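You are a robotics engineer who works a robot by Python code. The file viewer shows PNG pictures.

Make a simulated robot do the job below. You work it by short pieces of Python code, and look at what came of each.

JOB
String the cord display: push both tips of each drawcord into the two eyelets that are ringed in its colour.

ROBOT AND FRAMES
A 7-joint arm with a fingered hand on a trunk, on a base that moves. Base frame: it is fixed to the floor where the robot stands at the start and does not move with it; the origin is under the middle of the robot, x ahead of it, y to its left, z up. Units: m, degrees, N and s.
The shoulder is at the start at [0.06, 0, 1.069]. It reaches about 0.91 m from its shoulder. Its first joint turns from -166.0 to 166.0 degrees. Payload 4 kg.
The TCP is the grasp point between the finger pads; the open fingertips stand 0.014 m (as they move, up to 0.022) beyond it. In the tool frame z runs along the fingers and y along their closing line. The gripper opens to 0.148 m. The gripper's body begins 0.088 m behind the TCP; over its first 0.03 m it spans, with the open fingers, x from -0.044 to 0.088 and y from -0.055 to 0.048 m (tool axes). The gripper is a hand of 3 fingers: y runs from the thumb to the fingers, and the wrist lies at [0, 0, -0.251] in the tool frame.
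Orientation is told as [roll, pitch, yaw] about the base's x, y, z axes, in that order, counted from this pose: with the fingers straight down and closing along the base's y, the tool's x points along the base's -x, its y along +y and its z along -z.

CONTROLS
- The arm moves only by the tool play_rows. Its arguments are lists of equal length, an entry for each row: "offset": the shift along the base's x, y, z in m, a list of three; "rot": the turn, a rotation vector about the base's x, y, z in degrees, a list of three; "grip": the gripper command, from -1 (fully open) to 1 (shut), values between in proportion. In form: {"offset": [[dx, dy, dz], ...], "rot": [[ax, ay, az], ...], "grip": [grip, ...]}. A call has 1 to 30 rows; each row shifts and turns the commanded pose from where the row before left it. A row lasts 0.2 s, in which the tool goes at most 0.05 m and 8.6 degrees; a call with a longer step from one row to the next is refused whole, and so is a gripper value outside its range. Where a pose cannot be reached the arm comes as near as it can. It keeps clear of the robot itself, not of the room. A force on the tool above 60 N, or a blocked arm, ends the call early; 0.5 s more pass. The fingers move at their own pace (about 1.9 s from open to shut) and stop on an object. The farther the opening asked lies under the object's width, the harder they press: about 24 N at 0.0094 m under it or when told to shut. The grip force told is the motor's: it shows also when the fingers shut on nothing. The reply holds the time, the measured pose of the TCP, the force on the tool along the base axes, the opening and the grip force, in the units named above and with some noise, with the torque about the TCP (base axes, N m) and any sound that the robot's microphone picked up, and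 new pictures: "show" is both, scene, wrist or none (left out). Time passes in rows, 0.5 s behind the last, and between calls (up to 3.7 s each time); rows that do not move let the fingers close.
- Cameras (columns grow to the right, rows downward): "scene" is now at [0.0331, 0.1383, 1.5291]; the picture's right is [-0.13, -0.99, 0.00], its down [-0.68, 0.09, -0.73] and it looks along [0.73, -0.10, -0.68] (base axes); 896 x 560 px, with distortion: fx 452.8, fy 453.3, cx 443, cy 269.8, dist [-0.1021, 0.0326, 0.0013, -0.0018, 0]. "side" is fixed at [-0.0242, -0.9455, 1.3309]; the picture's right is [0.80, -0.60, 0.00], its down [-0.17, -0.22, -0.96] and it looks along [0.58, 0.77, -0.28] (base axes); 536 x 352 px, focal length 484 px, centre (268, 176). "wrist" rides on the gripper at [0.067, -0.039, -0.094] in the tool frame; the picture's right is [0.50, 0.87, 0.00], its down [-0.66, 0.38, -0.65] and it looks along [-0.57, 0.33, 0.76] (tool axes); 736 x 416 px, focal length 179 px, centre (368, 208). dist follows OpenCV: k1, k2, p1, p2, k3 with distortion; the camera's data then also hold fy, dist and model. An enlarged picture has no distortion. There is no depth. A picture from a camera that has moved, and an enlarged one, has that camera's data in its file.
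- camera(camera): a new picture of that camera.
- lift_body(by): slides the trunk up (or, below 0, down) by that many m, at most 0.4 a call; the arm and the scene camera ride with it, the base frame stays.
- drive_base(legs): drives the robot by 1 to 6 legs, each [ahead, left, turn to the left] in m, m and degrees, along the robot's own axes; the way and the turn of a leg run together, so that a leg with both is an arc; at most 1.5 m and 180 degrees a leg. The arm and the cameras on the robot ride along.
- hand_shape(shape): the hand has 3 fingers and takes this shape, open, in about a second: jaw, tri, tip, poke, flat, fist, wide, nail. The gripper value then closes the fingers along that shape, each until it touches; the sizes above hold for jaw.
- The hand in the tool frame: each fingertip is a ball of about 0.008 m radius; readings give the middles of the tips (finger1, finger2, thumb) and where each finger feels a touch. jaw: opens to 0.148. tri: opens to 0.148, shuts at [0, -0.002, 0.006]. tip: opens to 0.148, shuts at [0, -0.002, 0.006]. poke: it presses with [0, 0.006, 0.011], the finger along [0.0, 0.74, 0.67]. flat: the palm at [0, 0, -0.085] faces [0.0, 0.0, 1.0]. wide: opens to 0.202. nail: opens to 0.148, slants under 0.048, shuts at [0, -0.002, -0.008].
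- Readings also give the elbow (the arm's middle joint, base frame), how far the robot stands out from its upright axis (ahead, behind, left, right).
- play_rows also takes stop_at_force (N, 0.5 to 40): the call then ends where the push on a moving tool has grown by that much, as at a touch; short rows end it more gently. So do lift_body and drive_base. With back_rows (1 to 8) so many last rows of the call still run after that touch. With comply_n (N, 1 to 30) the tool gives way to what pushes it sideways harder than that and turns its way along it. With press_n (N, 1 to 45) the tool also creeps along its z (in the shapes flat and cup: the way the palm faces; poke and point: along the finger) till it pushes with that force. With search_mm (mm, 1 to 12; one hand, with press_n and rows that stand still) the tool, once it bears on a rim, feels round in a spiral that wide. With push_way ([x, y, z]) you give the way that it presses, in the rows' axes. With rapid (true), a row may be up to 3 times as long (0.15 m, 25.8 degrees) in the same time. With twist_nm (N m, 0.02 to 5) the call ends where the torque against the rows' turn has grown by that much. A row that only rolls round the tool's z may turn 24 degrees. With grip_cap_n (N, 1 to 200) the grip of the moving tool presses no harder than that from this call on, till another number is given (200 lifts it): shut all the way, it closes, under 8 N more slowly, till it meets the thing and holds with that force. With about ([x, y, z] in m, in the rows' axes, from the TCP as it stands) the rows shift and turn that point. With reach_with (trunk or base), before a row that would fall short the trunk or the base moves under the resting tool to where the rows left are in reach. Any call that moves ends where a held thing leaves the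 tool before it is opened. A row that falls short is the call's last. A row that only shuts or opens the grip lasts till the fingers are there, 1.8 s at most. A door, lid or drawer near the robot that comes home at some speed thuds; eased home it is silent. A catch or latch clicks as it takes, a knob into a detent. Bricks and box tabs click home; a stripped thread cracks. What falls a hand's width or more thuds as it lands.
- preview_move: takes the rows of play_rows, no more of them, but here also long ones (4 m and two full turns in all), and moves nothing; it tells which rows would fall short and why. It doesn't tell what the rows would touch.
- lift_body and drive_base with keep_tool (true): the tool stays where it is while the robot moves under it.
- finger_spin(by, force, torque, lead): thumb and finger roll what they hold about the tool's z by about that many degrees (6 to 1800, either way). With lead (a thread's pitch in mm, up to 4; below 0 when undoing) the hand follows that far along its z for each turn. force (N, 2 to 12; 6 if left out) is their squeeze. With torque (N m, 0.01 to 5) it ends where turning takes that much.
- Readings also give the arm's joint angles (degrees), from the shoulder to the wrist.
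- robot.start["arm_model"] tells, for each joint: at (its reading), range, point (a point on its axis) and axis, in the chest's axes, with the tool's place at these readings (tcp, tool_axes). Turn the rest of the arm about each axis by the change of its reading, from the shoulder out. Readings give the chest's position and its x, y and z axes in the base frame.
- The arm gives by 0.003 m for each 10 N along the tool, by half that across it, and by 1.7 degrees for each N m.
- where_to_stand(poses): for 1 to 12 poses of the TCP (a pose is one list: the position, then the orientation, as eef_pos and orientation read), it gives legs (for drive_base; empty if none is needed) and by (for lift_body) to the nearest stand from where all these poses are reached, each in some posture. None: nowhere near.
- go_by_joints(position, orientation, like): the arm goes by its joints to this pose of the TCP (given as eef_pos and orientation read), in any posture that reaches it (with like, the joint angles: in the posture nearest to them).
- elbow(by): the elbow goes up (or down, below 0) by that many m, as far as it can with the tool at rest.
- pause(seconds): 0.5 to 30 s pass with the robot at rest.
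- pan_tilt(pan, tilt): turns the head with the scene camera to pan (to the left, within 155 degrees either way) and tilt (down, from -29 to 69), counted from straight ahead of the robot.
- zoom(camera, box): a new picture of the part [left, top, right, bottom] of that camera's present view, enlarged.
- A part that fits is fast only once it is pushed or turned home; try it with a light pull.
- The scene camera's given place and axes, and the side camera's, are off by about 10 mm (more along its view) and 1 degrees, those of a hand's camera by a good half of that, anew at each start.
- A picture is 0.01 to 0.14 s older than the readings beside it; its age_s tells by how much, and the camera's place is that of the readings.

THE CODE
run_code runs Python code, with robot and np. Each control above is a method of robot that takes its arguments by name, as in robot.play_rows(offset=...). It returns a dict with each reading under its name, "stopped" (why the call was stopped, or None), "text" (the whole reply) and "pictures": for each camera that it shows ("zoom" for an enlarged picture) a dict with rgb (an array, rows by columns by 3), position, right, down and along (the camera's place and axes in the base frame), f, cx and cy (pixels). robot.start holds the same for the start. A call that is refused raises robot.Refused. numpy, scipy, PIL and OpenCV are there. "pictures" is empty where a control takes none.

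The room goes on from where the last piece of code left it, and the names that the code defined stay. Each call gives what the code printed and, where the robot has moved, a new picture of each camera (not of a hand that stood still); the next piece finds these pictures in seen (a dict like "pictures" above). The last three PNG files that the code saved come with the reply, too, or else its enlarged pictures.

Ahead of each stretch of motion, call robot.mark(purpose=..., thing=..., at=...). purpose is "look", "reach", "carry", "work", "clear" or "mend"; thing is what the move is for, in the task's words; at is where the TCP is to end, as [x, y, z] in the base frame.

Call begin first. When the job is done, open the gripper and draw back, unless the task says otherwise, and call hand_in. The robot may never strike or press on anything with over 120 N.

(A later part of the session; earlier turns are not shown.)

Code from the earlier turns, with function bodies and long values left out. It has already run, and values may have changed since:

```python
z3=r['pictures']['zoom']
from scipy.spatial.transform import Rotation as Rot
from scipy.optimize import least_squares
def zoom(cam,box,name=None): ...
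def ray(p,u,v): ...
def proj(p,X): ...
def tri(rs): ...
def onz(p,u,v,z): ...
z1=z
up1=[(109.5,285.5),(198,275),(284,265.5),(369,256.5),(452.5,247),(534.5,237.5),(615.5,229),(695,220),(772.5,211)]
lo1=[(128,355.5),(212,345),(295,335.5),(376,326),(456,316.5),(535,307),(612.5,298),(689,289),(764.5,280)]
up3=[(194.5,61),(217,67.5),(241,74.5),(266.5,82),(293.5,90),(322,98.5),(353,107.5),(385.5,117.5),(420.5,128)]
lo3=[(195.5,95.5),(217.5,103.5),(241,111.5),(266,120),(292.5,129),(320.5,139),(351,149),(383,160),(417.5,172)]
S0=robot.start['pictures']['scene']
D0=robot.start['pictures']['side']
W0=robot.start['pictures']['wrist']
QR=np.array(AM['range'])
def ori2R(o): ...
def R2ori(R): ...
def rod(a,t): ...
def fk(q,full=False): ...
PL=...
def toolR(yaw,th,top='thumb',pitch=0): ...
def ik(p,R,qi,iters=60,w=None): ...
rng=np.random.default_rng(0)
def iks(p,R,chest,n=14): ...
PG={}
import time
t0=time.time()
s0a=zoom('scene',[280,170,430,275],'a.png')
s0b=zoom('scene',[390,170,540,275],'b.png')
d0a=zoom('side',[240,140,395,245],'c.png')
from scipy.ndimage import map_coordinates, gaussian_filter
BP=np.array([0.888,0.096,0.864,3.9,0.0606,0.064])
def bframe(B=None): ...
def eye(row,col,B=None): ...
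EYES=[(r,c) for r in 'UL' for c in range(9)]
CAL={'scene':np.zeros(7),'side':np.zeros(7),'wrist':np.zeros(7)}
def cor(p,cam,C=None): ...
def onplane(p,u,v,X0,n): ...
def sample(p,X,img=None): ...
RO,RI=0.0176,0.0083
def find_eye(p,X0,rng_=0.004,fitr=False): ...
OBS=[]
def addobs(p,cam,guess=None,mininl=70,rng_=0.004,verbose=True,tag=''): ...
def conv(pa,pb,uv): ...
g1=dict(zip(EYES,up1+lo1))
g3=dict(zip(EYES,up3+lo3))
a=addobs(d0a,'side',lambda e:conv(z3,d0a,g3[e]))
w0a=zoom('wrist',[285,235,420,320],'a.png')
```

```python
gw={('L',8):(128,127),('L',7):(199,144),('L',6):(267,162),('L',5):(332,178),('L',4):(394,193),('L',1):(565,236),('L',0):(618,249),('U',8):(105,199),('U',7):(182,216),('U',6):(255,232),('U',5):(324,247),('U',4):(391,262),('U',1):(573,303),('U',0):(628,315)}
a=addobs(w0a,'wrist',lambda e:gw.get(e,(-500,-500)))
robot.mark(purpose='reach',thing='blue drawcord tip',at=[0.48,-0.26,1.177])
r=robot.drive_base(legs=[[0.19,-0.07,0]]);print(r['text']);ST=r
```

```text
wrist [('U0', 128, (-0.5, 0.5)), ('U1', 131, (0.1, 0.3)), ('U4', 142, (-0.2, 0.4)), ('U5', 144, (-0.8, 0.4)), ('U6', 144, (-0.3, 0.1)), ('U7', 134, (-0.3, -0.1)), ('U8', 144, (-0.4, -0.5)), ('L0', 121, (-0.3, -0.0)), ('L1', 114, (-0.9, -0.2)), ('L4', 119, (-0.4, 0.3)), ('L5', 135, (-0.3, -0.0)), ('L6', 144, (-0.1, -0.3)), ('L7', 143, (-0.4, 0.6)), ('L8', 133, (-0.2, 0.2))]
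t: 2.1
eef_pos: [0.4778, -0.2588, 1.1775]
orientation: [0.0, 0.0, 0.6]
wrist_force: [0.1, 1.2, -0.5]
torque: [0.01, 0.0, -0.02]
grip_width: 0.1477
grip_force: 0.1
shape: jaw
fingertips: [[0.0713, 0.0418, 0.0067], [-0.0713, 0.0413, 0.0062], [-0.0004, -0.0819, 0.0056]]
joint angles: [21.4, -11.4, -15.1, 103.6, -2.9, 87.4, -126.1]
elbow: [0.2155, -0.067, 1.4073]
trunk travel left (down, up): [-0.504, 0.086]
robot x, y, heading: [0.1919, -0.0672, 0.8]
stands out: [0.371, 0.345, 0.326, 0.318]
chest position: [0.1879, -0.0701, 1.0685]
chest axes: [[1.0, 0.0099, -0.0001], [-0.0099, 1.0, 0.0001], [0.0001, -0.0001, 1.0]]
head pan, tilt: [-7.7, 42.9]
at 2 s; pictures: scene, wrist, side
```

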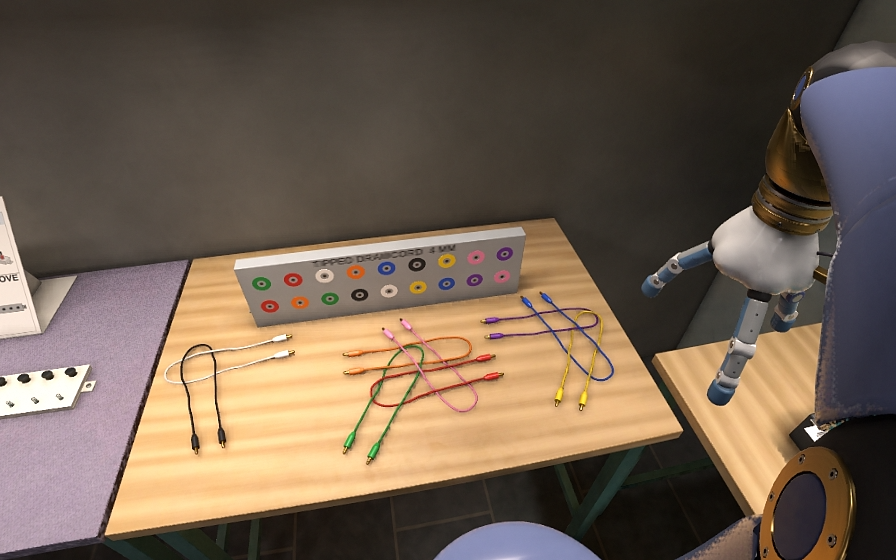

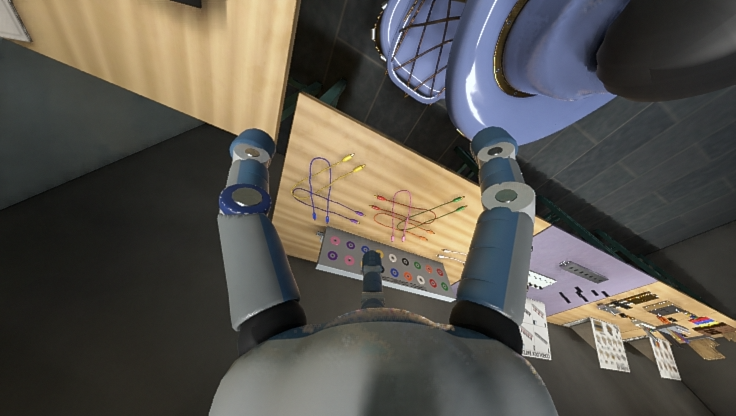

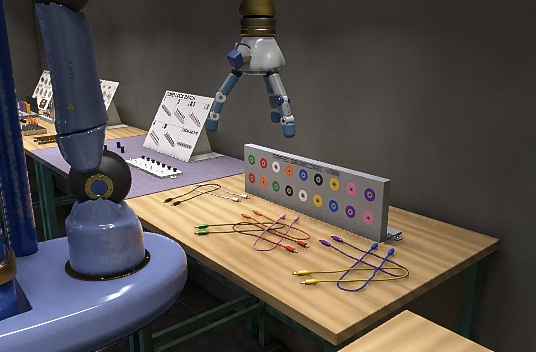

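```python
def bundle(verbose=True,sig_pose=(0.0004,0.001)):
    global BP
    cams=['scene','side','wrist'];n=len(OBS)
    pri={'scene':[.008,.008,.015,.015,.015,.015,.004],'side':[.008,.008,.015,.015,.015,.015,.004],'wrist':[.004,.004,.007,.009,.009,.009,.004]}
    def res(x):
        B=x[:6];C={c:x[6+7*i:13+7*i] for i,c in enumerate(cams)};out=[C[c]/pri[c] for c in cams]
        for o in OBS:
            pc=cor(o['p'],o['cam'],C)
            X=np.array([eye(*e,B) for e in o['e']]) if 'e' in o else o['X']
            dist=np.linalg.norm(X-pc['position'],axis=1)
            e=(proj(pc,X)-o['uv'])/pc['f']*dist[:,None]
            m=e.mean(0);s=o.get('s',0.00015+0.0002*dist.mean())
            out.append(((e-m)/s).ravel());out.append(m/(sig_pose[0]+sig_pose[1]*dist.mean()))
        return np.concatenate(out)
    x0=np.r_[BP,np.concatenate([CAL[c] for c in cams])]
    s=least_squares(res,x0,x_scale='jac',loss='soft_l1',f_scale=2);BP=s.x[:6]
    for i,c in enumerate(cams):CAL[c]=s.x[6+7*i:13+7*i]
    sd=np.sqrt(np.diag(np.linalg.inv(s.jac.T@s.jac)))
    if verbose:
        print('board',BP,'sd',sd[:6],'rms',np.sqrt(np.mean(s.fun**2)))
        for i,c in enumerate(cams):print(c,CAL[c],'sd',sd[6+7*i:13+7*i])
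def zoom_at(cam,X,mag,name=None,full=None):
    p=full if full is not None else robot.camera(camera=cam)['pictures'][cam]
    h,w=p['rgb'].shape[:2];u,v=proj(cor(p,cam),X)[0];bw,bh=w/mag,h/mag
    l=float(np.clip(u-bw/2,0,w-bw));t=float(np.clip(v-bh/2,0,h-bh))
    return zoom(cam,[round(l),round(t),round(l+bw),round(t+bh)],name)
bundle()
s1a=zoom_at('scene',eye('U',2)-[0,0,.03],5,'a.png');s1b=zoom_at('scene',eye('U',6)-[0,0,.03],5,'b.png');w1a=zoom_at('wrist',eye('U',4)-[0,0,.03],4.5,'c.png')
addobs(s1a,'scene',rng_=0.007);addobs(s1b,'scene',rng_=0.007);addobs(w1a,'wrist',rng_=0.007)
```

```text
board [0.8971 0.1032 0.858  3.6767 0.0613 0.0643] sd [0.0114 0.0077 0.0089 0.3686 0.0009 0.001 ] rms 0.20473092109310467
scene [-0.003   0.0013 -0.0002  0.0123 -0.0031 -0.0047 -0.0001] sd [0.0065 0.0052 0.0084 0.0049 0.0051 0.0046 0.0038]
side [ 0.001   0.006   0.0116 -0.0035 -0.0037  0.0003  0.0007] sd [0.0064 0.006  0.0125 0.0031 0.0059 0.0035 0.0038]
wrist [-0.0006  0.0007 -0.006   0.0026 -0.0033  0.0026 -0.0005] sd [0.0036 0.0036 0.0062 0.0045 0.0047 0.0048 0.0036]
scene [('U0', 144, (2.2, 2.1)), ('U1', 144, (2.0, 2.1)), ('U2', 144, (1.8, 2.2)), ('U3', 144, (1.6, 2.1)), ('U4', 144, (1.5, 2.1)), ('L0', 144, (2.1, 2.2)), ('L1', 143, (1.9, 2.2)), ('L2', 142, (1.8, 2.2)), ('L3', 144, (1.6, 2.3)), ('L4', 144, (1.4, 2.3))]
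scene [('U4', 144, (1.4, 2.2)), ('U5', 144, (1.2, 2.2)), ('U6', 143, (1.0, 2.2)), ('U7', 141, (0.8, 2.2)), ('U8', 144, (0.7, 2.2)), ('L3', 92, (1.6, 2.3)), ('L4', 143, (1.4, 2.4)), ('L5', 143, (1.2, 2.3)), ('L6', 144, (1.1, 2.3)), ('L7', 144, (0.9, 2.2)), ('L8', 139, (0.7, 2.3))]
wrist [('U0', 112, (2.3, 0.8)), ('U1', 117, (2.3, 0.8)), ('U2', 117, (1.9, 0.8)), ('U3', 117, (2.1, 0.9)), ('U4', 132, (2.0, 0.7)), ('U7', 124, (1.5, 0.9)), ('U8', 144, (1.4, 0.7)), ('L0', 110, (2.3, 0.9)), ('L1', 95, (2.3, 0.9)), ('L2', 109, (2.2, 1.0)), ('L3', 126, (2.1, 1.0)), ('L4', 104, (1.9, 1.1)), ('L5', 70, (1.7, 1.0)), ('L6', 119, (1.7, 1.0)), ('L7', 140, (1.5, 1.0)), ('L8', 123, (1.3, 1.1))]
at 2 s; pictures: a.png, b.png, c.png
```

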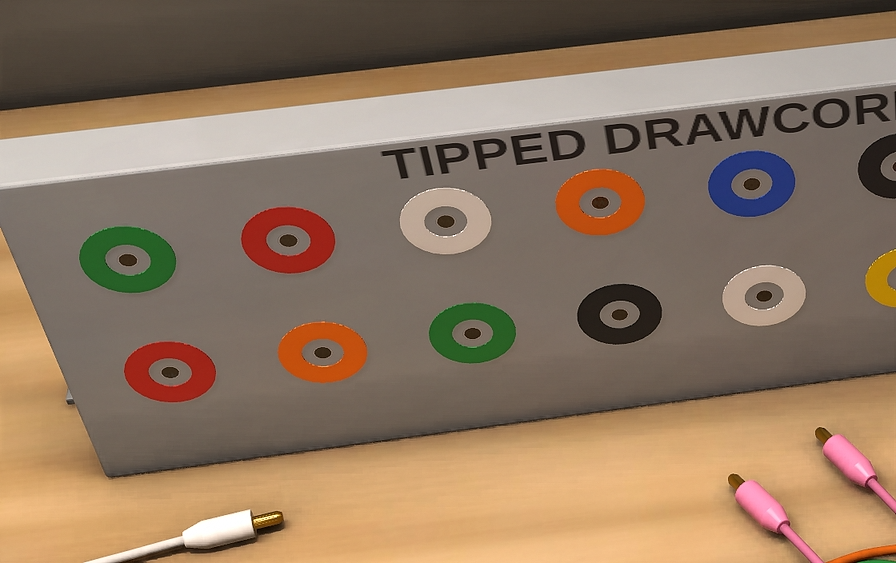

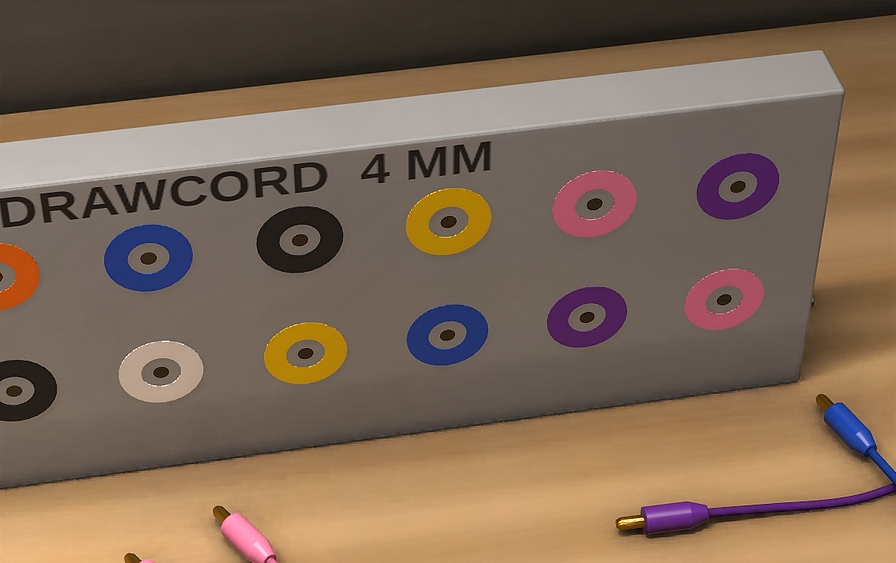

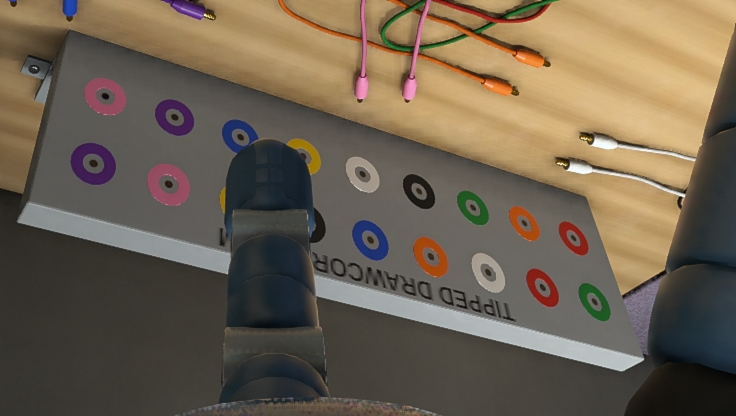

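```python
bundle()
n,rr,uu=bframe()
for p_,cam,uv in[(s1a,'scene',(108,476)),(s1b,'scene',(800,381)),(s1b,'scene',(400,440)),(s0b,'scene',(751,377)),(w1a,'wrist',(69,30)),(d0a,'side',(482,344))]:
    print(cam,onplane(cor(p_,cam),*uv,eye('L',4),n))
for p_,cam,uv in[(s1a,'scene',(0,186)),(s1b,'scene',(843,93))]:
    print('top',cam,onplane(cor(p_,cam),*uv,eye('L',4),n))
s1c=zoom_at('scene',[0.83,-0.18,0.80],6,'a.png')
d1c=zoom_at('side',[0.85,-0.2,0.80],6,'b.png')
w1c=zoom_at('wrist',[0.78,-0.2,0.80],6,'c.png')
```

```text
board [0.9033 0.1037 0.8547 3.5497 0.0618 0.0648] sd [0.0055 0.0046 0.0054 0.2207 0.0002 0.0003] rms 0.19890861789088501
scene [-0.0056  0.0018 -0.003   0.0132 -0.0015 -0.003   0.0005] sd [0.0046 0.0042 0.0067 0.0029 0.0031 0.0027 0.0034]
side [ 0.0019  0.0073  0.0058 -0.0036 -0.0017  0.001   0.0003] sd [0.0055 0.0056 0.0078 0.0029 0.0042 0.0031 0.0037]
wrist [-0.0009  0.0009 -0.0059  0.0032 -0.0051  0.0045 -0.0012] sd [0.0035 0.0035 0.0061 0.0025 0.0024 0.003  0.0034]
scene [0.8855 0.3902 0.7978]
scene [ 0.9211 -0.1842  0.7972]
scene [0.9096 0.0015 0.7937]
scene [ 0.9211 -0.1837  0.7956]
wrist [ 0.9212 -0.1843  0.7976]
side [ 0.9215 -0.1893  0.7997]
top scene [0.8858 0.385  0.9651]
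top scene [ 0.9211 -0.1832  0.9638]
at 2 s; pictures: a.png, b.png, c.png
```

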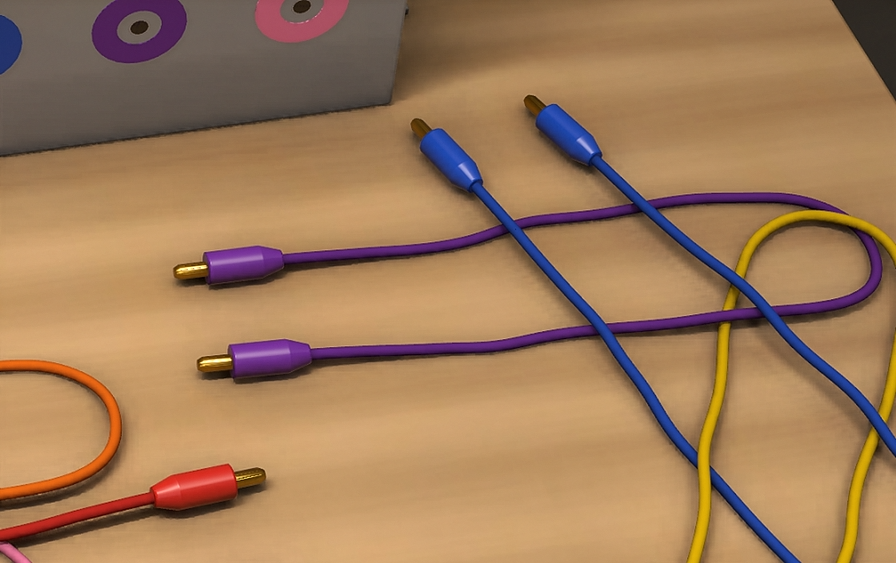

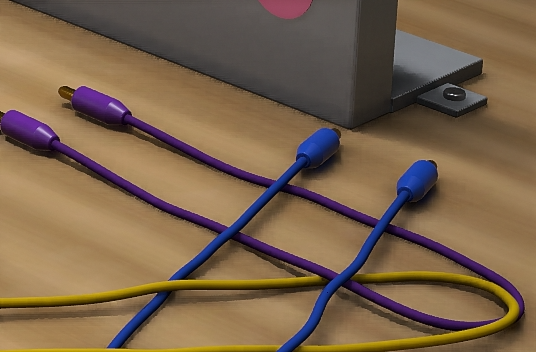

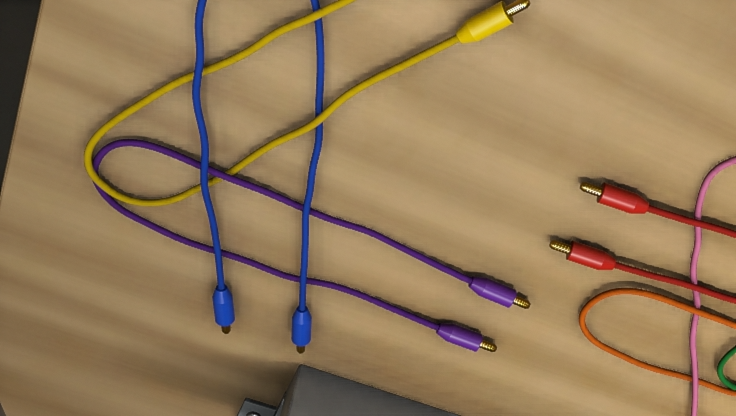

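```python
from scipy.interpolate import PchipInterpolator
from scipy.spatial.transform import RotationSpline, Slerp
ZT=0.797
GR=-1.0
def g_of(w): return float(np.clip(1-2*w/0.148,-1,1))
def cur(): return np.array(ST['eef_pos']),ori2R(ST['orientation'])
def mkrows(wps,grip=None,vmax=0.04,wmax=7.5,start=None,gspan=(0,1),ease=True):
    p0,R0_=cur() if start is None else start
    P=np.array([p0]+[w[0] for w in wps]);Rs=[R0_]+[w[1] for w in wps]
    d=[max(np.linalg.norm(P[i+1]-P[i])/vmax,np.degrees(Rot.from_matrix(Rs[i+1]@Rs[i].T).magnitude())/wmax,1e-3) for i in range(len(wps))]
    T=np.r_[0,np.cumsum(d)];tt=np.linspace(0,T[-1],400)
    Pp=PchipInterpolator(T,P)(tt) if len(wps)>1 else P[0]+(P[1]-P[0])*(tt/T[-1])[:,None]
    sl=Slerp(T,Rot.from_matrix(np.array(Rs)));Q=sl(tt)
    ds=np.maximum(np.linalg.norm(np.diff(Pp,axis=0),axis=1)/vmax,np.degrees((Q[1:]*Q[:-1].inv()).magnitude())/wmax)+1e-9
    S=np.r_[0,np.cumsum(ds)]
    N=int(np.ceil(S[-1]+(1.0 if ease and S[-1]>1 else 0)));w=np.ones(N)
    if ease and N>2:w[0]=0.55;w[-1]=0.45
    s=np.r_[0,np.cumsum(w)]/w.sum()*S[-1];t=np.clip(np.interp(s,S,tt),0,T[-1])
    Pn=np.stack([np.interp(t,tt,Pp[:,k]) for k in range(3)],1);Qn=sl(t)
    g1=GR if grip is None else grip
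    g=GR+(g1-GR)*np.clip((np.arange(1,N+1)/N-gspan[0])/(gspan[1]-gspan[0]),0,1)
    return dict(offset=np.diff(Pn,axis=0).tolist(),rot=np.degrees((Qn[1:]*Qn[:-1].inv()).as_rotvec()).tolist(),grip=g.tolist())
def brief(r):
    keep=('t:','eef_pos','orientation','wrist_force','torque','grip_','fingertips','joint angles','elbow')
    skip=('shape','trunk travel','robot x','stands out','chest','head pan')
    print(' | '.join(l for l in r['text'].split('\n') if not l.startswith(skip)))
def play(rows,quiet=False,**kw):
    global ST,GR
    N=len(rows['grip'])
    for i in range(0,N,30):
        r=robot.play_rows(**{k:v[i:i+30] for k,v in rows.items()},**kw);ST=r;GR=rows['grip'][min(i+29,N-1)]
        if not quiet or r['stopped']:brief(r)
        if r['stopped']:break
    return r
def prev(rows):
    r=robot.preview_move(**{k:v[:30] for k,v in rows.items()});print(len(rows['grip']),'rows:',r['text']);return r
def plug_on_table(p,cam,tip,rear):
    pc=cor(p,cam);A=onz(pc,*tip,ZT+0.006);B=onz(pc,*rear,ZT+0.006);d=A-B
    return A,B,np.degrees(np.arctan2(d[1],d[0])),np.linalg.norm(d)
print(plug_on_table(s1c,'scene',(415,121),(476,187)));print(plug_on_table(w1c,'wrist',(301,352),(303,308)))
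print(plug_on_table(s1c,'scene',(173,272),(284,260)));print(plug_on_table(w1c,'wrist',(497,349),(439,328)))
for uv in[(205,269),(205,252),(209,285),(262,247),(266,278),(284,253),(284,268)]:print(uv,onz(cor(s1c,'scene'),*uv,ZT+0.006))
A,B,yaw,_=plug_on_table(s1c,'scene',(415,121),(476,187))
Rg=toolR(yaw,57,'f1');a=np.array([np.cos(np.radians(yaw)),np.sin(np.radians(yaw)),0])
rows=mkrows([(B-0.10*a+[0,0,0.15],toolR(yaw,45,'f1'))],g_of(0.04));r=prev(rows);print(r.keys())
```

```text
(array([ 0.9049, -0.1886,  0.803 ]), array([ 0.8687, -0.2025,  0.803 ]), np.float64(21.054342342248862), np.float64(0.03881670380952413))
(array([ 0.9041, -0.1895,  0.803 ]), array([ 0.8679, -0.2026,  0.803 ]), np.float64(19.94911177123619), np.float64(0.038535153167895596))
(array([ 0.8411, -0.0833,  0.803 ]), array([ 0.842 , -0.1241,  0.803 ]), np.float64(91.12967069244841), np.float64(0.04085114976902317))
(array([ 0.8399, -0.0843,  0.803 ]), array([ 0.8417, -0.1239,  0.803 ]), np.float64(92.60191356060855), np.float64(0.03966169806727358))
(205, 269) [ 0.8412 -0.095   0.803 ]
(205, 252) [ 0.8492 -0.0965  0.803 ]
(209, 285) [ 0.8335 -0.0949  0.803 ]
(262, 247) [ 0.8491 -0.1175  0.803 ]
(266, 278) [ 0.8343 -0.1159  0.803 ]
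(284, 253) [ 0.8453 -0.1248  0.803 ]
(284, 268) [ 0.8382 -0.1233  0.803 ]
19 rows: every row is in reach
fingertips at the last pose, as now bent (base frame): [[0.833, -0.216, 1.006], [0.778, -0.313, 0.919], [0.727, -0.181, 0.919]]
dict_keys(['stopped', 'text', 'every row is in reach', 'fingertips at the last pose, as now bent (base frame)', 'pictures'])
at 2 s; pictures: scene, wrist, side
```

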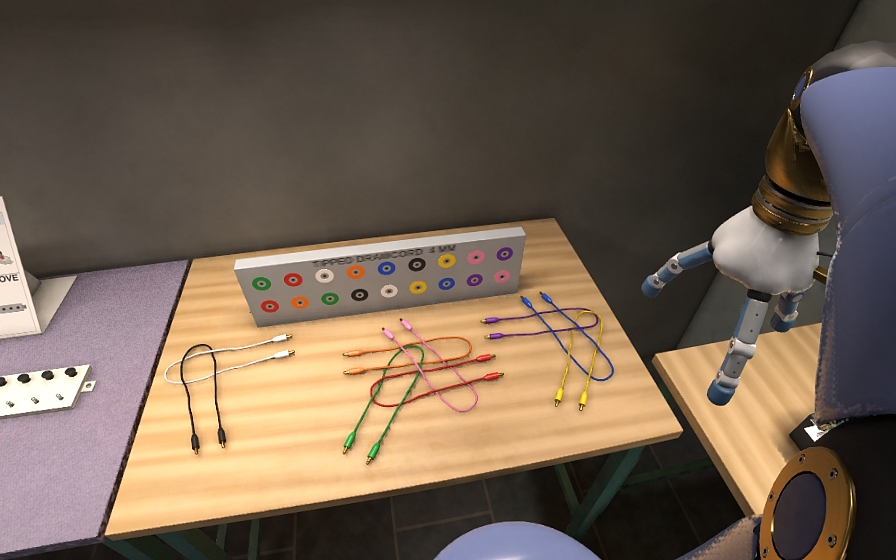

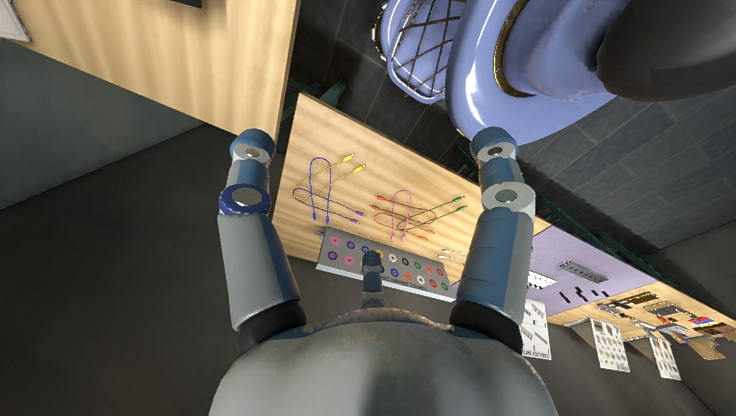

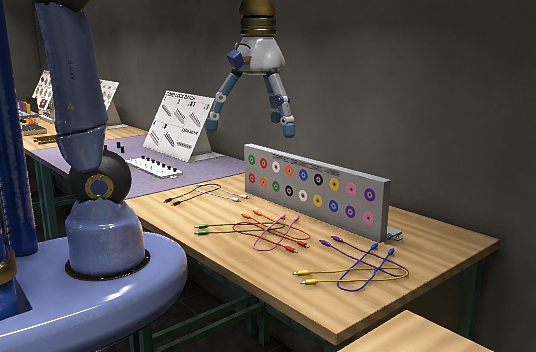

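```python
robot.mark(purpose='reach',thing='blue drawcord tip',at=(B+0.01*a+[0,0,0.008]).tolist())
r=play(rows)
print(B-0.10*a+[0,0,0.15],R2ori(toolR(yaw,45,'f1')))
Wf=robot.camera(camera='wrist')['pictures']['wrist']
w2a=zoom_at('wrist',eye('U',7)-[0,0,.03],2,'a.png');addobs(w2a,'wrist',rng_=0.008)
w2b=zoom_at('wrist',eye('U',3)-[0,0,.03],3,'b.png');addobs(w2b,'wrist',rng_=0.008)
d2=zoom_at('side',np.array(ST['eef_pos'])+[-0.03,0,0.02],4,'c.png')
```

```text
t: 6.8 | eef_pos: [0.7766, -0.2367, 0.953] | orientation: [26.1, 37.7, -120.1] | wrist_force: [-0.3, -0.2, -0.2] | torque: [0.01, 0.0, 0.01] | grip_width: 0.0408 | grip_force: 0.1 | fingertips: [[0.0239, 0.014, 0.0059], [-0.0242, 0.0144, 0.0048], [0.0002, -0.0287, 0.0064]] | joint angles: [23.1, 28.4, -12.0, 110.9, 79.5, 40.6, -56.9] | elbow: [0.4227, -0.147, 1.3491] | joints allow a turn about the tool's z of: [230.0, -120.0]
[ 0.7753 -0.2385  0.953 ] [  26.5651   37.7612 -119.7141]
wrist []
wrist []
at 7 s; pictures: scene, wrist, side, a.png, b.png, c.png
```

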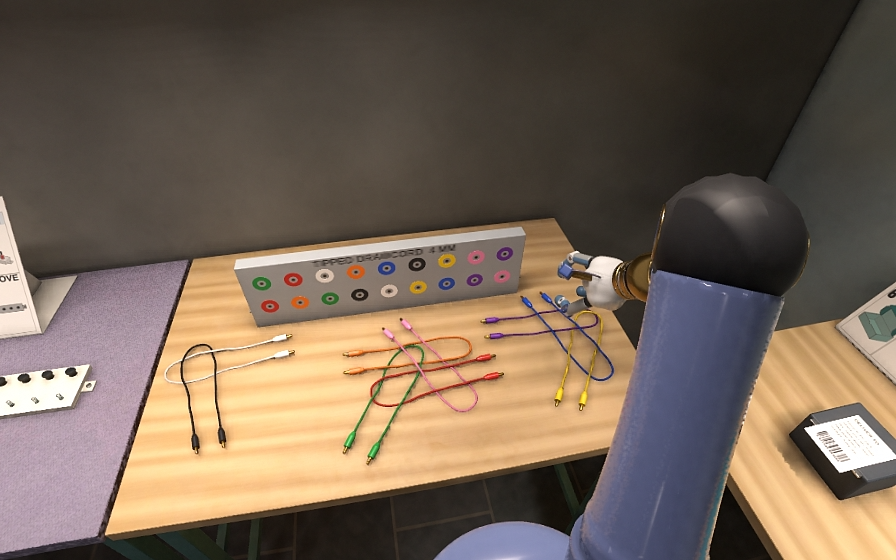

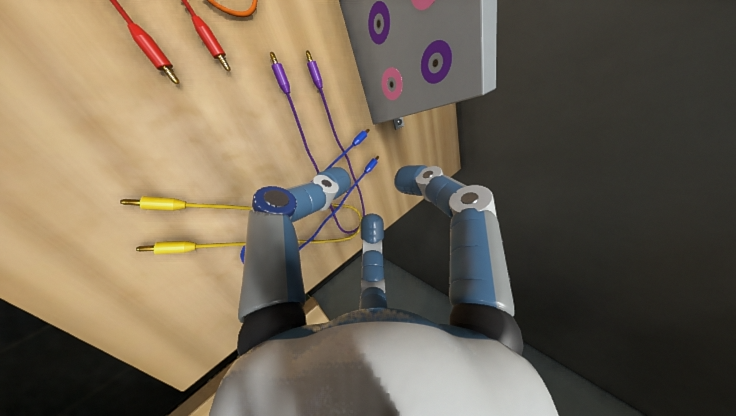

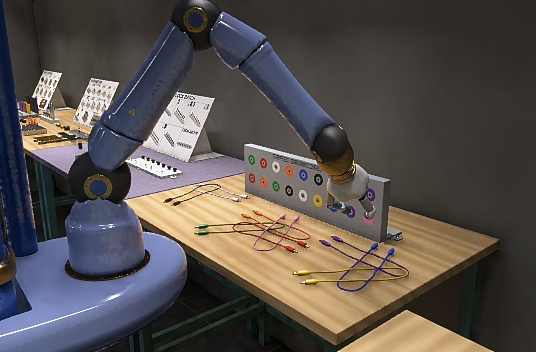

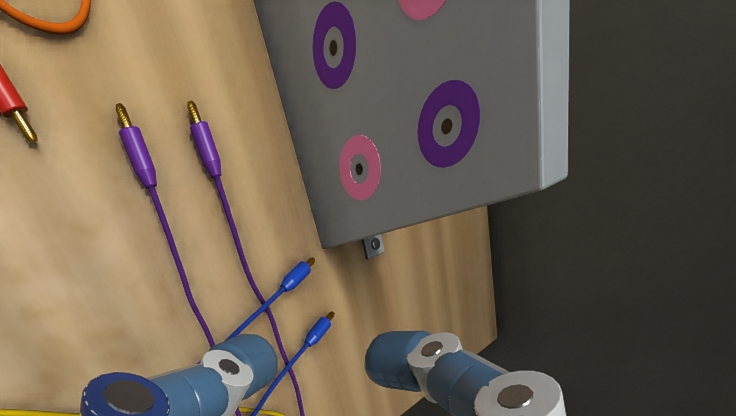

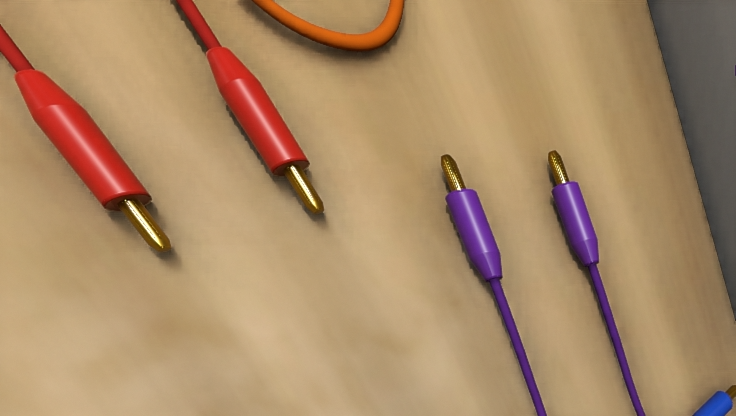

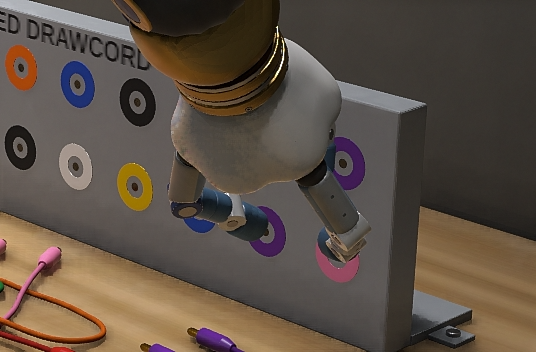

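```python
print(proj(cor(w2a,'wrist'),np.array([eye('U',8),eye('L',8),eye('L',7)])))
gw={('U',8):(447,126),('L',8):(359,169),('L',7):(333,47)}
a_=addobs(w2a,'wrist',lambda e:gw.get(e,(-500,-500)),mininl=40)
for e in gw:
    X0=onplane(cor(w2a,'wrist'),*gw[e],eye(*e),bframe()[0]);d=find_eye(cor(w2a,'wrist'),X0,fitr=True);print(e,X0-eye(*e),d and (d['inl'],d['rad']))
def totool(p,pos=None,R=None):
    if pos is None: pos,R=cur()
    q=dict(p);q.update(position=R.T@(p['position']-pos),right=R.T@p['right'],down=R.T@p['down'],along=R.T@p['along']);return q
Wt=totool(Wf);print({k:v for k,v in Wt.items() if k!='rgb'})
print(proj(cor(Wt,'wrist'),np.array(ST['fingertips'])))
w2c=zoom('wrist',[230,140,530,310],'a.png')
pc=cor(totool(w2c),'wrist')
```

```text
[[439.5155 110.5657]
 [351.5002 157.4742]
 [324.1228  31.6089]]
wrist [('U8', 144, (0.2, -0.2)), ('L7', 136, (0.5, 0.1)), ('L8', 128, (0.1, 0.3))]
('U', 8) [ 0.0005 -0.0076  0.0031] (np.int64(144), array([0.0175, 0.0082]))
('L', 8) [ 0.0005 -0.0077  0.0042] (np.int64(128), array([0.0177, 0.0079]))
('L', 7) [ 0.0005 -0.0087  0.0041] (np.int64(136), array([0.0175, 0.0082]))
{'position': array([ 0.0664, -0.039 , -0.0933]), 'right': array([ 0.4999,  0.8661, -0.0014]), 'down': array([-0.6556,  0.3773, -0.6541]), 'along': array([-0.5658,  0.3278,  0.7565]), 'f': 179.4, 'cx': 368.0, 'cy': 208.0, 'age_s': 0.029}
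[[406.0896 182.2699]
 [371.1085 226.102 ]
 [334.5491 181.2818]]
at 7 s; pictures: a.png
```

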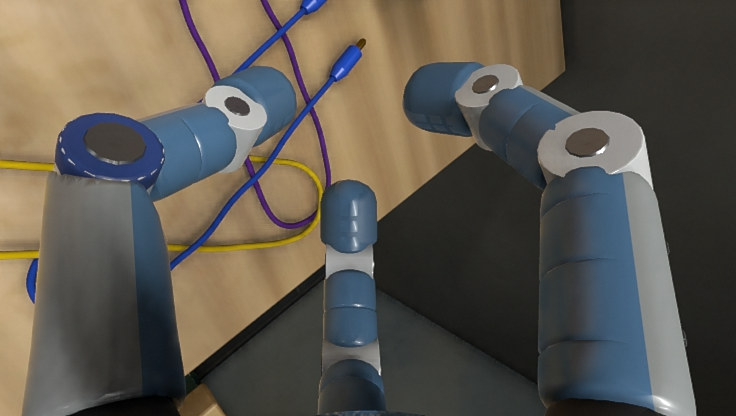

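```python
def nopic(p): return {k:v for k,v in p.items() if k!='rgb'}
def wrist_nom(p):
    q=nopic(p);z=np.array([-0.5671,0.3274,0.7558]);x=np.array([0.5,0.8660,0]);z-=x*(x@z);z/=np.linalg.norm(z)
    q.update(position=np.array([0.067,-0.0387,-0.0935]),right=x,down=np.cross(z,x),along=z)
    if 'rgb' in p:q['rgb']=p['rgb']
    return q
print(nopic(totool(W0,np.array(robot.start['eef_pos']),ori2R(robot.start['orientation']))))
OBS.append(dict(cam='wrist',p=nopic(wrist_nom(w2c)),X=np.array(ST['fingertips']),uv=np.array([(437,97),(349,208),(263,99.)]),s=0.0007,tag='tips'))
bundle()
pc=cor(wrist_nom(w2c),'wrist');print(proj(pc,np.array(ST['fingertips'])))
# joints of finger1: side disc lies ~0.009 off the finger's plane
e1=np.array([0.866,0.5,0]);t1=np.array([0.5,-0.866,0])
for uv,off in[((587,142),0.0105),((486,84),0.009)]:
    X=onplane(pc,*uv,t1*off,t1);print(X@e1,X[2])
for p_,cam,uv in[(s1a,'scene',(108,476)),(s1b,'scene',(800,381)),(w2a,'wrist',(323,247)),(w1a,'wrist',(69,30))]:
    print(cam,onplane(cor(p_,cam),*uv,eye('L',4),bframe()[0]))
print(tri([ray(cor(s1c,'scene'),415,121),ray(cor(w1c,'wrist'),301,352),ray(cor(w2a,'wrist'),314,259)]))
print(tri([ray(cor(s1c,'scene'),476,187),ray(cor(w1c,'wrist'),303,308),ray(cor(w2a,'wrist'),285,287)]))
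print(tri([ray(cor(s1c,'scene'),173,272),ray(cor(w1c,'wrist'),497,349),ray(cor(w2b,'wrist'),553,151)]))
print(tri([ray(cor(s1c,'scene'),284,260),ray(cor(w1c,'wrist'),439,328),ray(cor(w2b,'wrist'),592,263)]))
```

```text
{'position': array([ 0.0671, -0.0375, -0.0933]), 'right': array([0.5003, 0.8658, 0.0015]), 'down': array([-0.6535,  0.3787, -0.6553]), 'along': array([-0.5678,  0.327 ,  0.7554]), 'f': 179.4, 'cx': 368.0, 'cy': 208.0, 'age_s': 0.038}
board [0.9065 0.0983 0.8557 3.2767 0.0619 0.0649] sd [0.0017 0.0013 0.0016 0.1734 0.0002 0.0002] rms 0.30577557015275814
scene [-0.004  -0.0008 -0.0029  0.0136  0.0018  0.0002  0.0002] sd [0.0026 0.0028 0.004  0.0026 0.0026 0.0022 0.0033]
side [ 0.0016  0.007   0.0019 -0.0034  0.0024  0.0023 -0.    ] sd [0.0047 0.0046 0.0061 0.0027 0.0035 0.0029 0.0036]
wrist [-0.0028  0.0017 -0.0091  0.0037 -0.0084  0.0085 -0.0002] sd [0.0006 0.0007 0.0018 0.0014 0.0016 0.0019 0.0027]
[[435.4216 101.9584]
 [351.6748 207.2393]
 [265.1503 100.2142]]
0.05193746661129121 -0.04096946590368811
0.041539575133761025 -0.009832525024944777
scene [0.89   0.3859 0.7987]
scene [ 0.923  -0.1897  0.7981]
wrist [ 0.9229 -0.1884  0.7992]
wrist [ 0.9229 -0.1889  0.7986]
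(array([ 0.9067, -0.1943,  0.8037]), [np.float64(0.00024143605270637614), np.float64(0.000582189499790084), np.float64(0.0006797730967087127)])
(array([ 0.8708, -0.2074,  0.804 ]), [np.float64(0.000594432933329852), np.float64(0.0010910747341313322), np.float64(0.0013041637241915048)])
(array([ 0.8441, -0.0883,  0.8025]), [np.float64(0.00034906338994461717), np.float64(0.0011229410182915448), np.float64(0.0008608673487061776)])
(array([ 0.8439, -0.1288,  0.8044]), [np.float64(0.0003829801479099722), np.float64(0.0009636951928776123), np.float64(0.0009454482047745013)])
at 7 s; pictures: none, as the robot has not moved
```

```python
ZT=0.798
UT={'f1':np.array([0.866,0.5,0]),'thumb':np.array([0,-1.,0])}
TOP='f1';TH=52
def pinch_t(r_=0.0162,top=None): return -UT[top or TOP]*r_/2+np.array([0,0,0.0058])
def avec(yaw): return np.array([np.cos(np.radians(yaw)),np.sin(np.radians(yaw)),0])
def grasp_pose(tip,yaw,back=0.029,th=None,top=None,dz=0):
    R=toolR(yaw,th or TH,top or TOP);P=np.r_[tip[:2],ZT+0.008+dz]-avec(yaw)*back
    return P-R@pinch_t(top=top),R
tip=np.array([0.9067,-0.1943,0.804]);yaw=np.degrees(np.arctan2(0.0131,0.0359))
pg,Rg=grasp_pose(tip,yaw)
c=robot.camera(camera='wrist');print(c.keys(),c['text'])
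rows=mkrows([(pg+[0,0,0.03]-0.008*avec(yaw),Rg)],g_of(0.028),vmax=0.03);prev(rows)
r=play(rows);print(pg+[0,0,0.03]-0.008*avec(yaw),R2ori(Rg))
w3a=zoom('wrist',[280,100,460,210],'a.png');print(nopic(w3a))
w3b=zoom('wrist',[300,0,668,208],'b.png');print(nopic(w3b));addobs(w3b,'wrist',rng_=0.006)
d3=zoom_at('side',tip,6,'c.png')
```

```text
dict_keys(['stopped', 'text', 'taken', 'pictures']) taken
6 rows: every row is in reach
fingertips at the last pose, as now bent (base frame): [[0.891, -0.201, 0.864], [0.875, -0.232, 0.831], [0.859, -0.187, 0.83]]
t: 8.5 | eef_pos: [0.8704, -0.2118, 0.845] | orientation: [32.6, 43.0, -116.6] | wrist_force: [-0.3, 0.5, -1.0] | torque: [-0.02, -0.03, -0.02] | grip_width: 0.0284 | grip_force: 0.0 | fingertips: [[0.0176, 0.0101, 0.0051], [-0.0189, 0.0105, 0.005], [0.0002, -0.0213, 0.0062]] | joint angles: [23.3, 50.7, -3.7, 97.5, 105.2, 37.6, -78.6] | elbow: [0.5079, -0.1845, 1.2531] | joints allow a turn about the tool's z of: [260.0, -100.0]
[ 0.8723 -0.2068  0.846 ] [  32.6181   43.0344 -116.7922]
{'position': array([ 0.8023, -0.1638,  0.9333]), 'right': array([ 0.6737, -0.2839,  0.6823]), 'down': array([-0.475 , -0.8737,  0.1054]), 'along': array([ 0.5662, -0.3951, -0.7234]), 'f': 678.3, 'cx': 360.4, 'cy': 408.4, 'age_s': 0.049}
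{'position': array([ 0.8023, -0.1638,  0.9333]), 'right': array([ 0.6737, -0.2839,  0.6823]), 'down': array([-0.475 , -0.8737,  0.1054]), 'along': array([ 0.5662, -0.3951, -0.7234]), 'f': 358.7, 'cx': 136.0, 'cy': 416.0, 'age_s': 0.049}
wrist [('U8', 122, (-1.2, 1.0)), ('L8', 144, (-1.5, 1.7))]
at 8 s; pictures: scene, wrist, side, a.png, b.png, c.png
```

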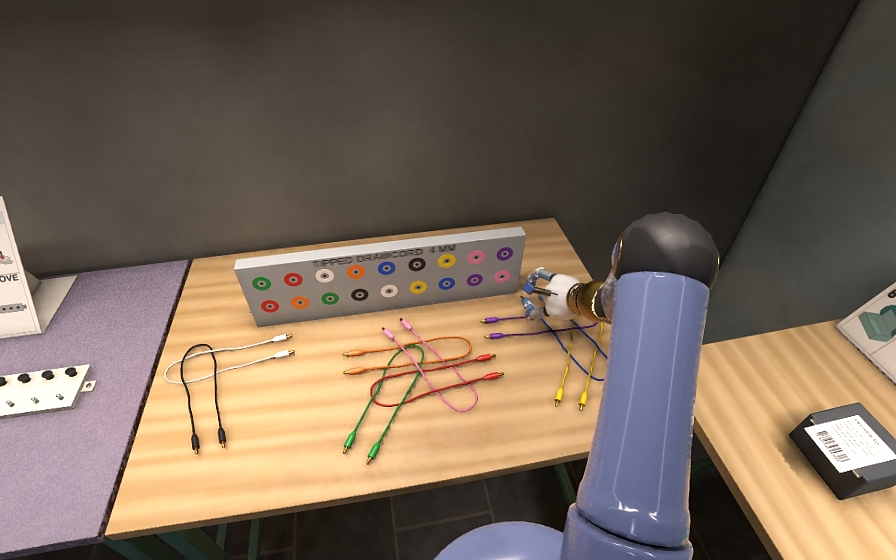

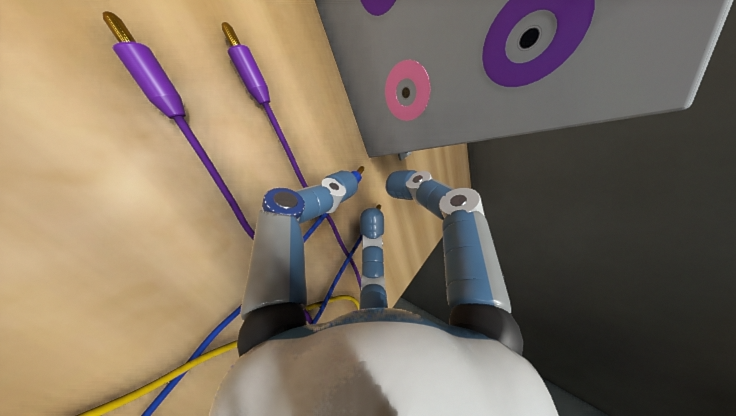

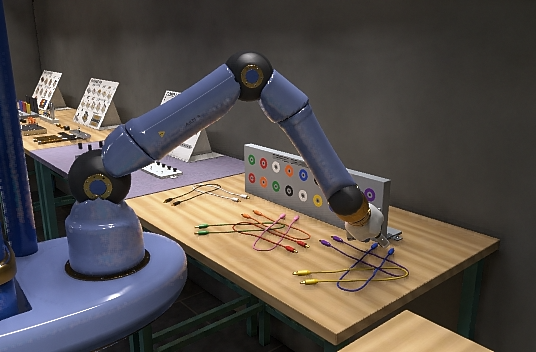

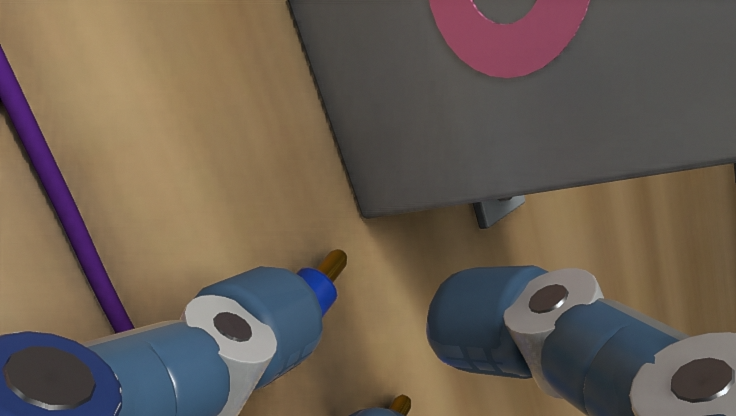

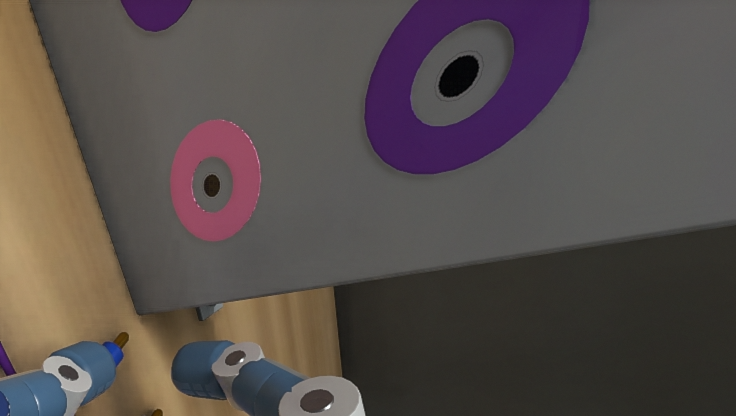

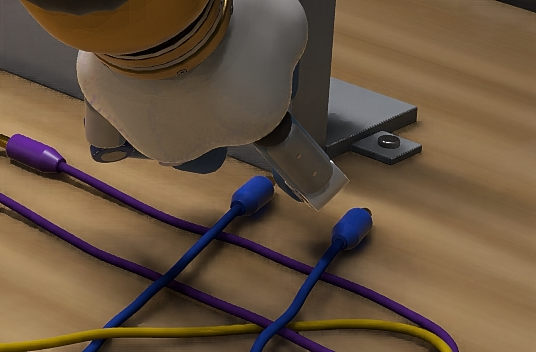

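```python
for i in range(3):
    r=robot.pause(seconds=0.5);ST=r;brief(r)
    w=robot.camera(camera='wrist')['pictures']['wrist'];print(w['position'],totool(w)['position'],totool(w)['along'])
```

```text
t: 9.0 | eef_pos: [0.8702, -0.2119, 0.845] | orientation: [32.6, 42.9, -116.6] | wrist_force: [0.4, -0.3, 0.2] | mean force: [0.06, 0.38, 0.26] | torque: [0.03, -0.01, -0.03] | grip_width: 0.028 | grip_force: 0.0 | fingertips: [[0.0176, 0.0107, 0.0052], [-0.0187, 0.011, 0.0051], [0.0002, -0.0213, 0.0062]] | joint angles: [23.3, 50.7, -3.7, 97.5, 105.4, 37.6, -78.7] | elbow: [0.5079, -0.1845, 1.2531]
[ 0.8021 -0.1638  0.9333] [ 0.0693 -0.0392 -0.0917] [-0.5656  0.3274  0.757 ]
t: 9.5 | eef_pos: [0.8702, -0.2119, 0.8451] | orientation: [32.8, 42.9, -116.6] | wrist_force: [-0.3, 0.1, 0.5] | mean force: [-0.12, -0.05, -0.25] | torque: [-0.01, 0.0, 0.02] | grip_width: 0.028 | grip_force: 0.1 | fingertips: [[0.0176, 0.0107, 0.0052], [-0.0187, 0.011, 0.0051], [0.0002, -0.0213, 0.0062]] | joint angles: [23.3, 50.7, -3.7, 97.6, 105.4, 37.6, -78.7] | elbow: [0.511, -0.1787, 1.2553]
[ 0.8021 -0.1638  0.9333] [ 0.0692 -0.0389 -0.0918] [-0.5656  0.3248  0.7581]
t: 10.0 | eef_pos: [0.8702, -0.2119, 0.8451] | orientation: [32.8, 42.9, -116.6] | wrist_force: [0.1, 0.2, -0.2] | mean force: [-0.2, -0.17, 0.14] | torque: [-0.03, -0.01, 0.0] | grip_width: 0.028 | grip_force: 0.1 | fingertips: [[0.0176, 0.0107, 0.0052], [-0.0187, 0.011, 0.0051], [0.0002, -0.0213, 0.0062]] | joint angles: [23.3, 50.7, -3.7, 97.5, 105.4, 37.6, -78.7] | elbow: [0.511, -0.1787, 1.2553]
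[ 0.8021 -0.1638  0.9333] [ 0.0692 -0.0389 -0.0918] [-0.5656  0.3248  0.7581]
at 10 s; pictures: scene, wrist, side
```

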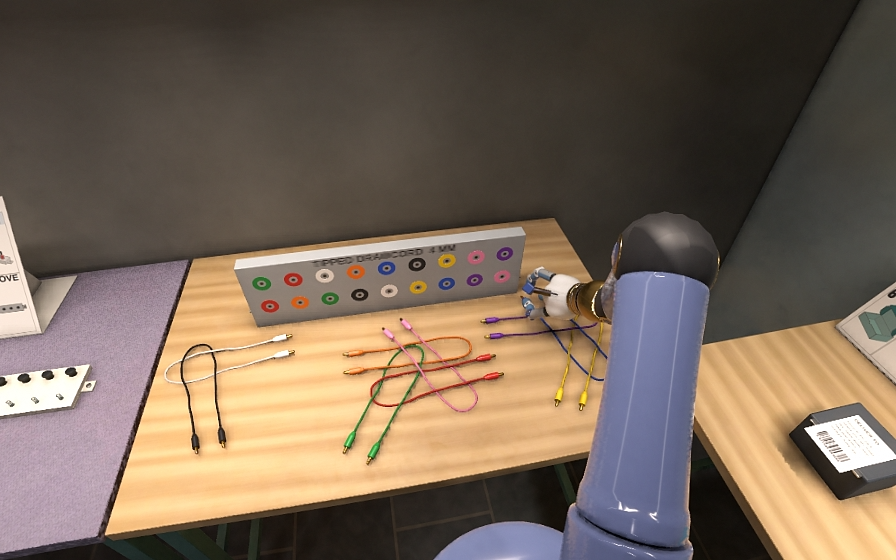

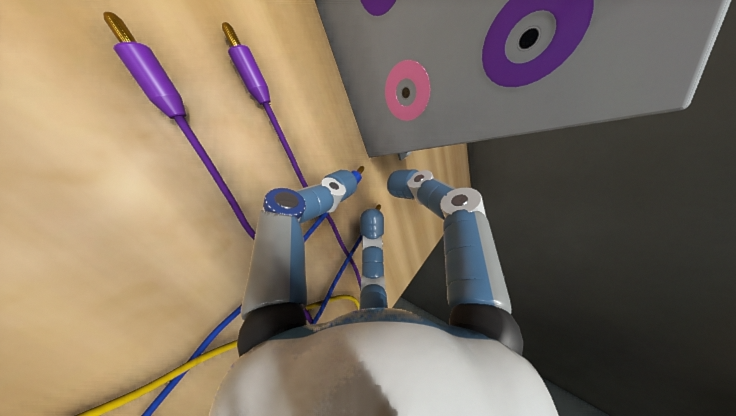

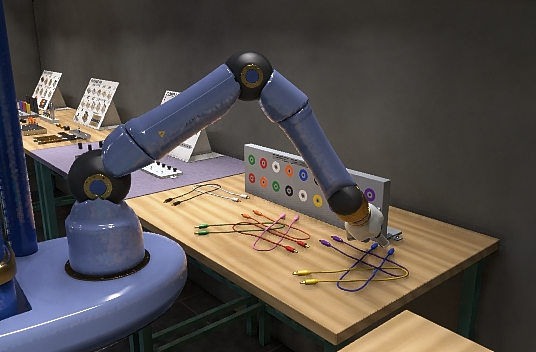

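```python
WN=wrist_nom(w)
def tcp_from_cam(p):
    Rc=np.stack([p['right'],p['down'],p['along']],1);U,_,Vt=np.linalg.svd(Rc);Rc=U@Vt
    Rn=np.stack([WN['right'],WN['down'],WN['along']],1);R=Rc@Rn.T
    return p['position']-R@WN['position'],R
for p_,e in[(W0,robot.start['eef_pos']),(w1a,[0.4778,-0.2588,1.1775]),(Wf,[0.7766,-0.2367,0.953]),(w,ST['eef_pos'])]:
    p,R=tcp_from_cam(p_);print(p,R2ori(R),e)
ch=np.array(ST['chest position']);Rc=np.array(ST['chest axes']).T
p,R=fk(np.array(ST['joint angles']));print(ch+Rc@p,R2ori(Rc@R),ch,Rc[:,0])
r=robot.preview_move(offset=[[0,0,0]],rot=[[0,0,0]],grip=[GR]);ft=np.array(r['fingertips at the last pose, as now bent (base frame)']);print(ft,ft.mean(0)-cur()[1]@np.array(ST['fingertips']).mean(0))
bundle()
for p_,uv in[(w3a,(343,251))]:print(onz(cor(p_,'wrist'),*uv,0.804))
print(tri([ray(cor(s1c,'scene'),415,121),ray(cor(w1c,'wrist'),301,352),ray(cor(w2a,'wrist'),314,259),ray(cor(w3a,'wrist'),343,251)]))
s3=zoom_at('scene',cur()[0],6,'a.png')
```

```text
[ 0.2881 -0.1898  1.1769] [-0.0522  0.0269 -0.077 ] [0.2881, -0.1909, 1.1771]
[ 0.4783 -0.2579  1.1772] [-0.0169  0.0823  0.535 ] [0.4778, -0.2588, 1.1775]
[ 0.7764 -0.2367  0.9524] [  26.1671   37.7846 -120.0571] [0.7766, -0.2367, 0.953]
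[ 0.8721 -0.2094  0.8453] [  32.665    43.0124 -116.5237] [0.8702, -0.2119, 0.8451]
[ 0.8709 -0.2105  0.844 ] [  32.7003   42.92   -116.6436] [ 0.1875 -0.0699  1.0685] [ 1.      0.0099 -0.0001]
[[ 0.888 -0.202  0.858]
 [ 0.876 -0.227  0.833]
 [ 0.862 -0.191  0.833]] [ 0.8713 -0.2079  0.8449]
board [0.9052 0.0988 0.8568 3.4486 0.0619 0.0649] sd [0.0015 0.0011 0.0014 0.1668 0.0002 0.0002] rms 0.38378935806842013
scene [-0.0023 -0.001  -0.004   0.0134 -0.0002 -0.0018  0.0003] sd [0.0025 0.0028 0.004  0.0026 0.0025 0.0021 0.0033]
side [ 0.0035  0.0063  0.0011 -0.0034  0.0001  0.0013 -0.0002] sd [0.0047 0.0045 0.0061 0.0027 0.0034 0.0029 0.0036]
wrist [-0.0032  0.0026 -0.0094  0.0055 -0.007   0.0069 -0.0022] sd [0.0006 0.0005 0.0017 0.0011 0.0015 0.0019 0.0024]
[ 0.9084 -0.1924  0.804 ]
(array([ 0.908 , -0.1938,  0.8028]), [np.float64(0.0006624778258781919), np.float64(0.0009062264221165169), np.float64(0.0010722277801997774), np.float64(0.0015917694395887843)])
at 10 s; pictures: scene, wrist, side, a.png
```

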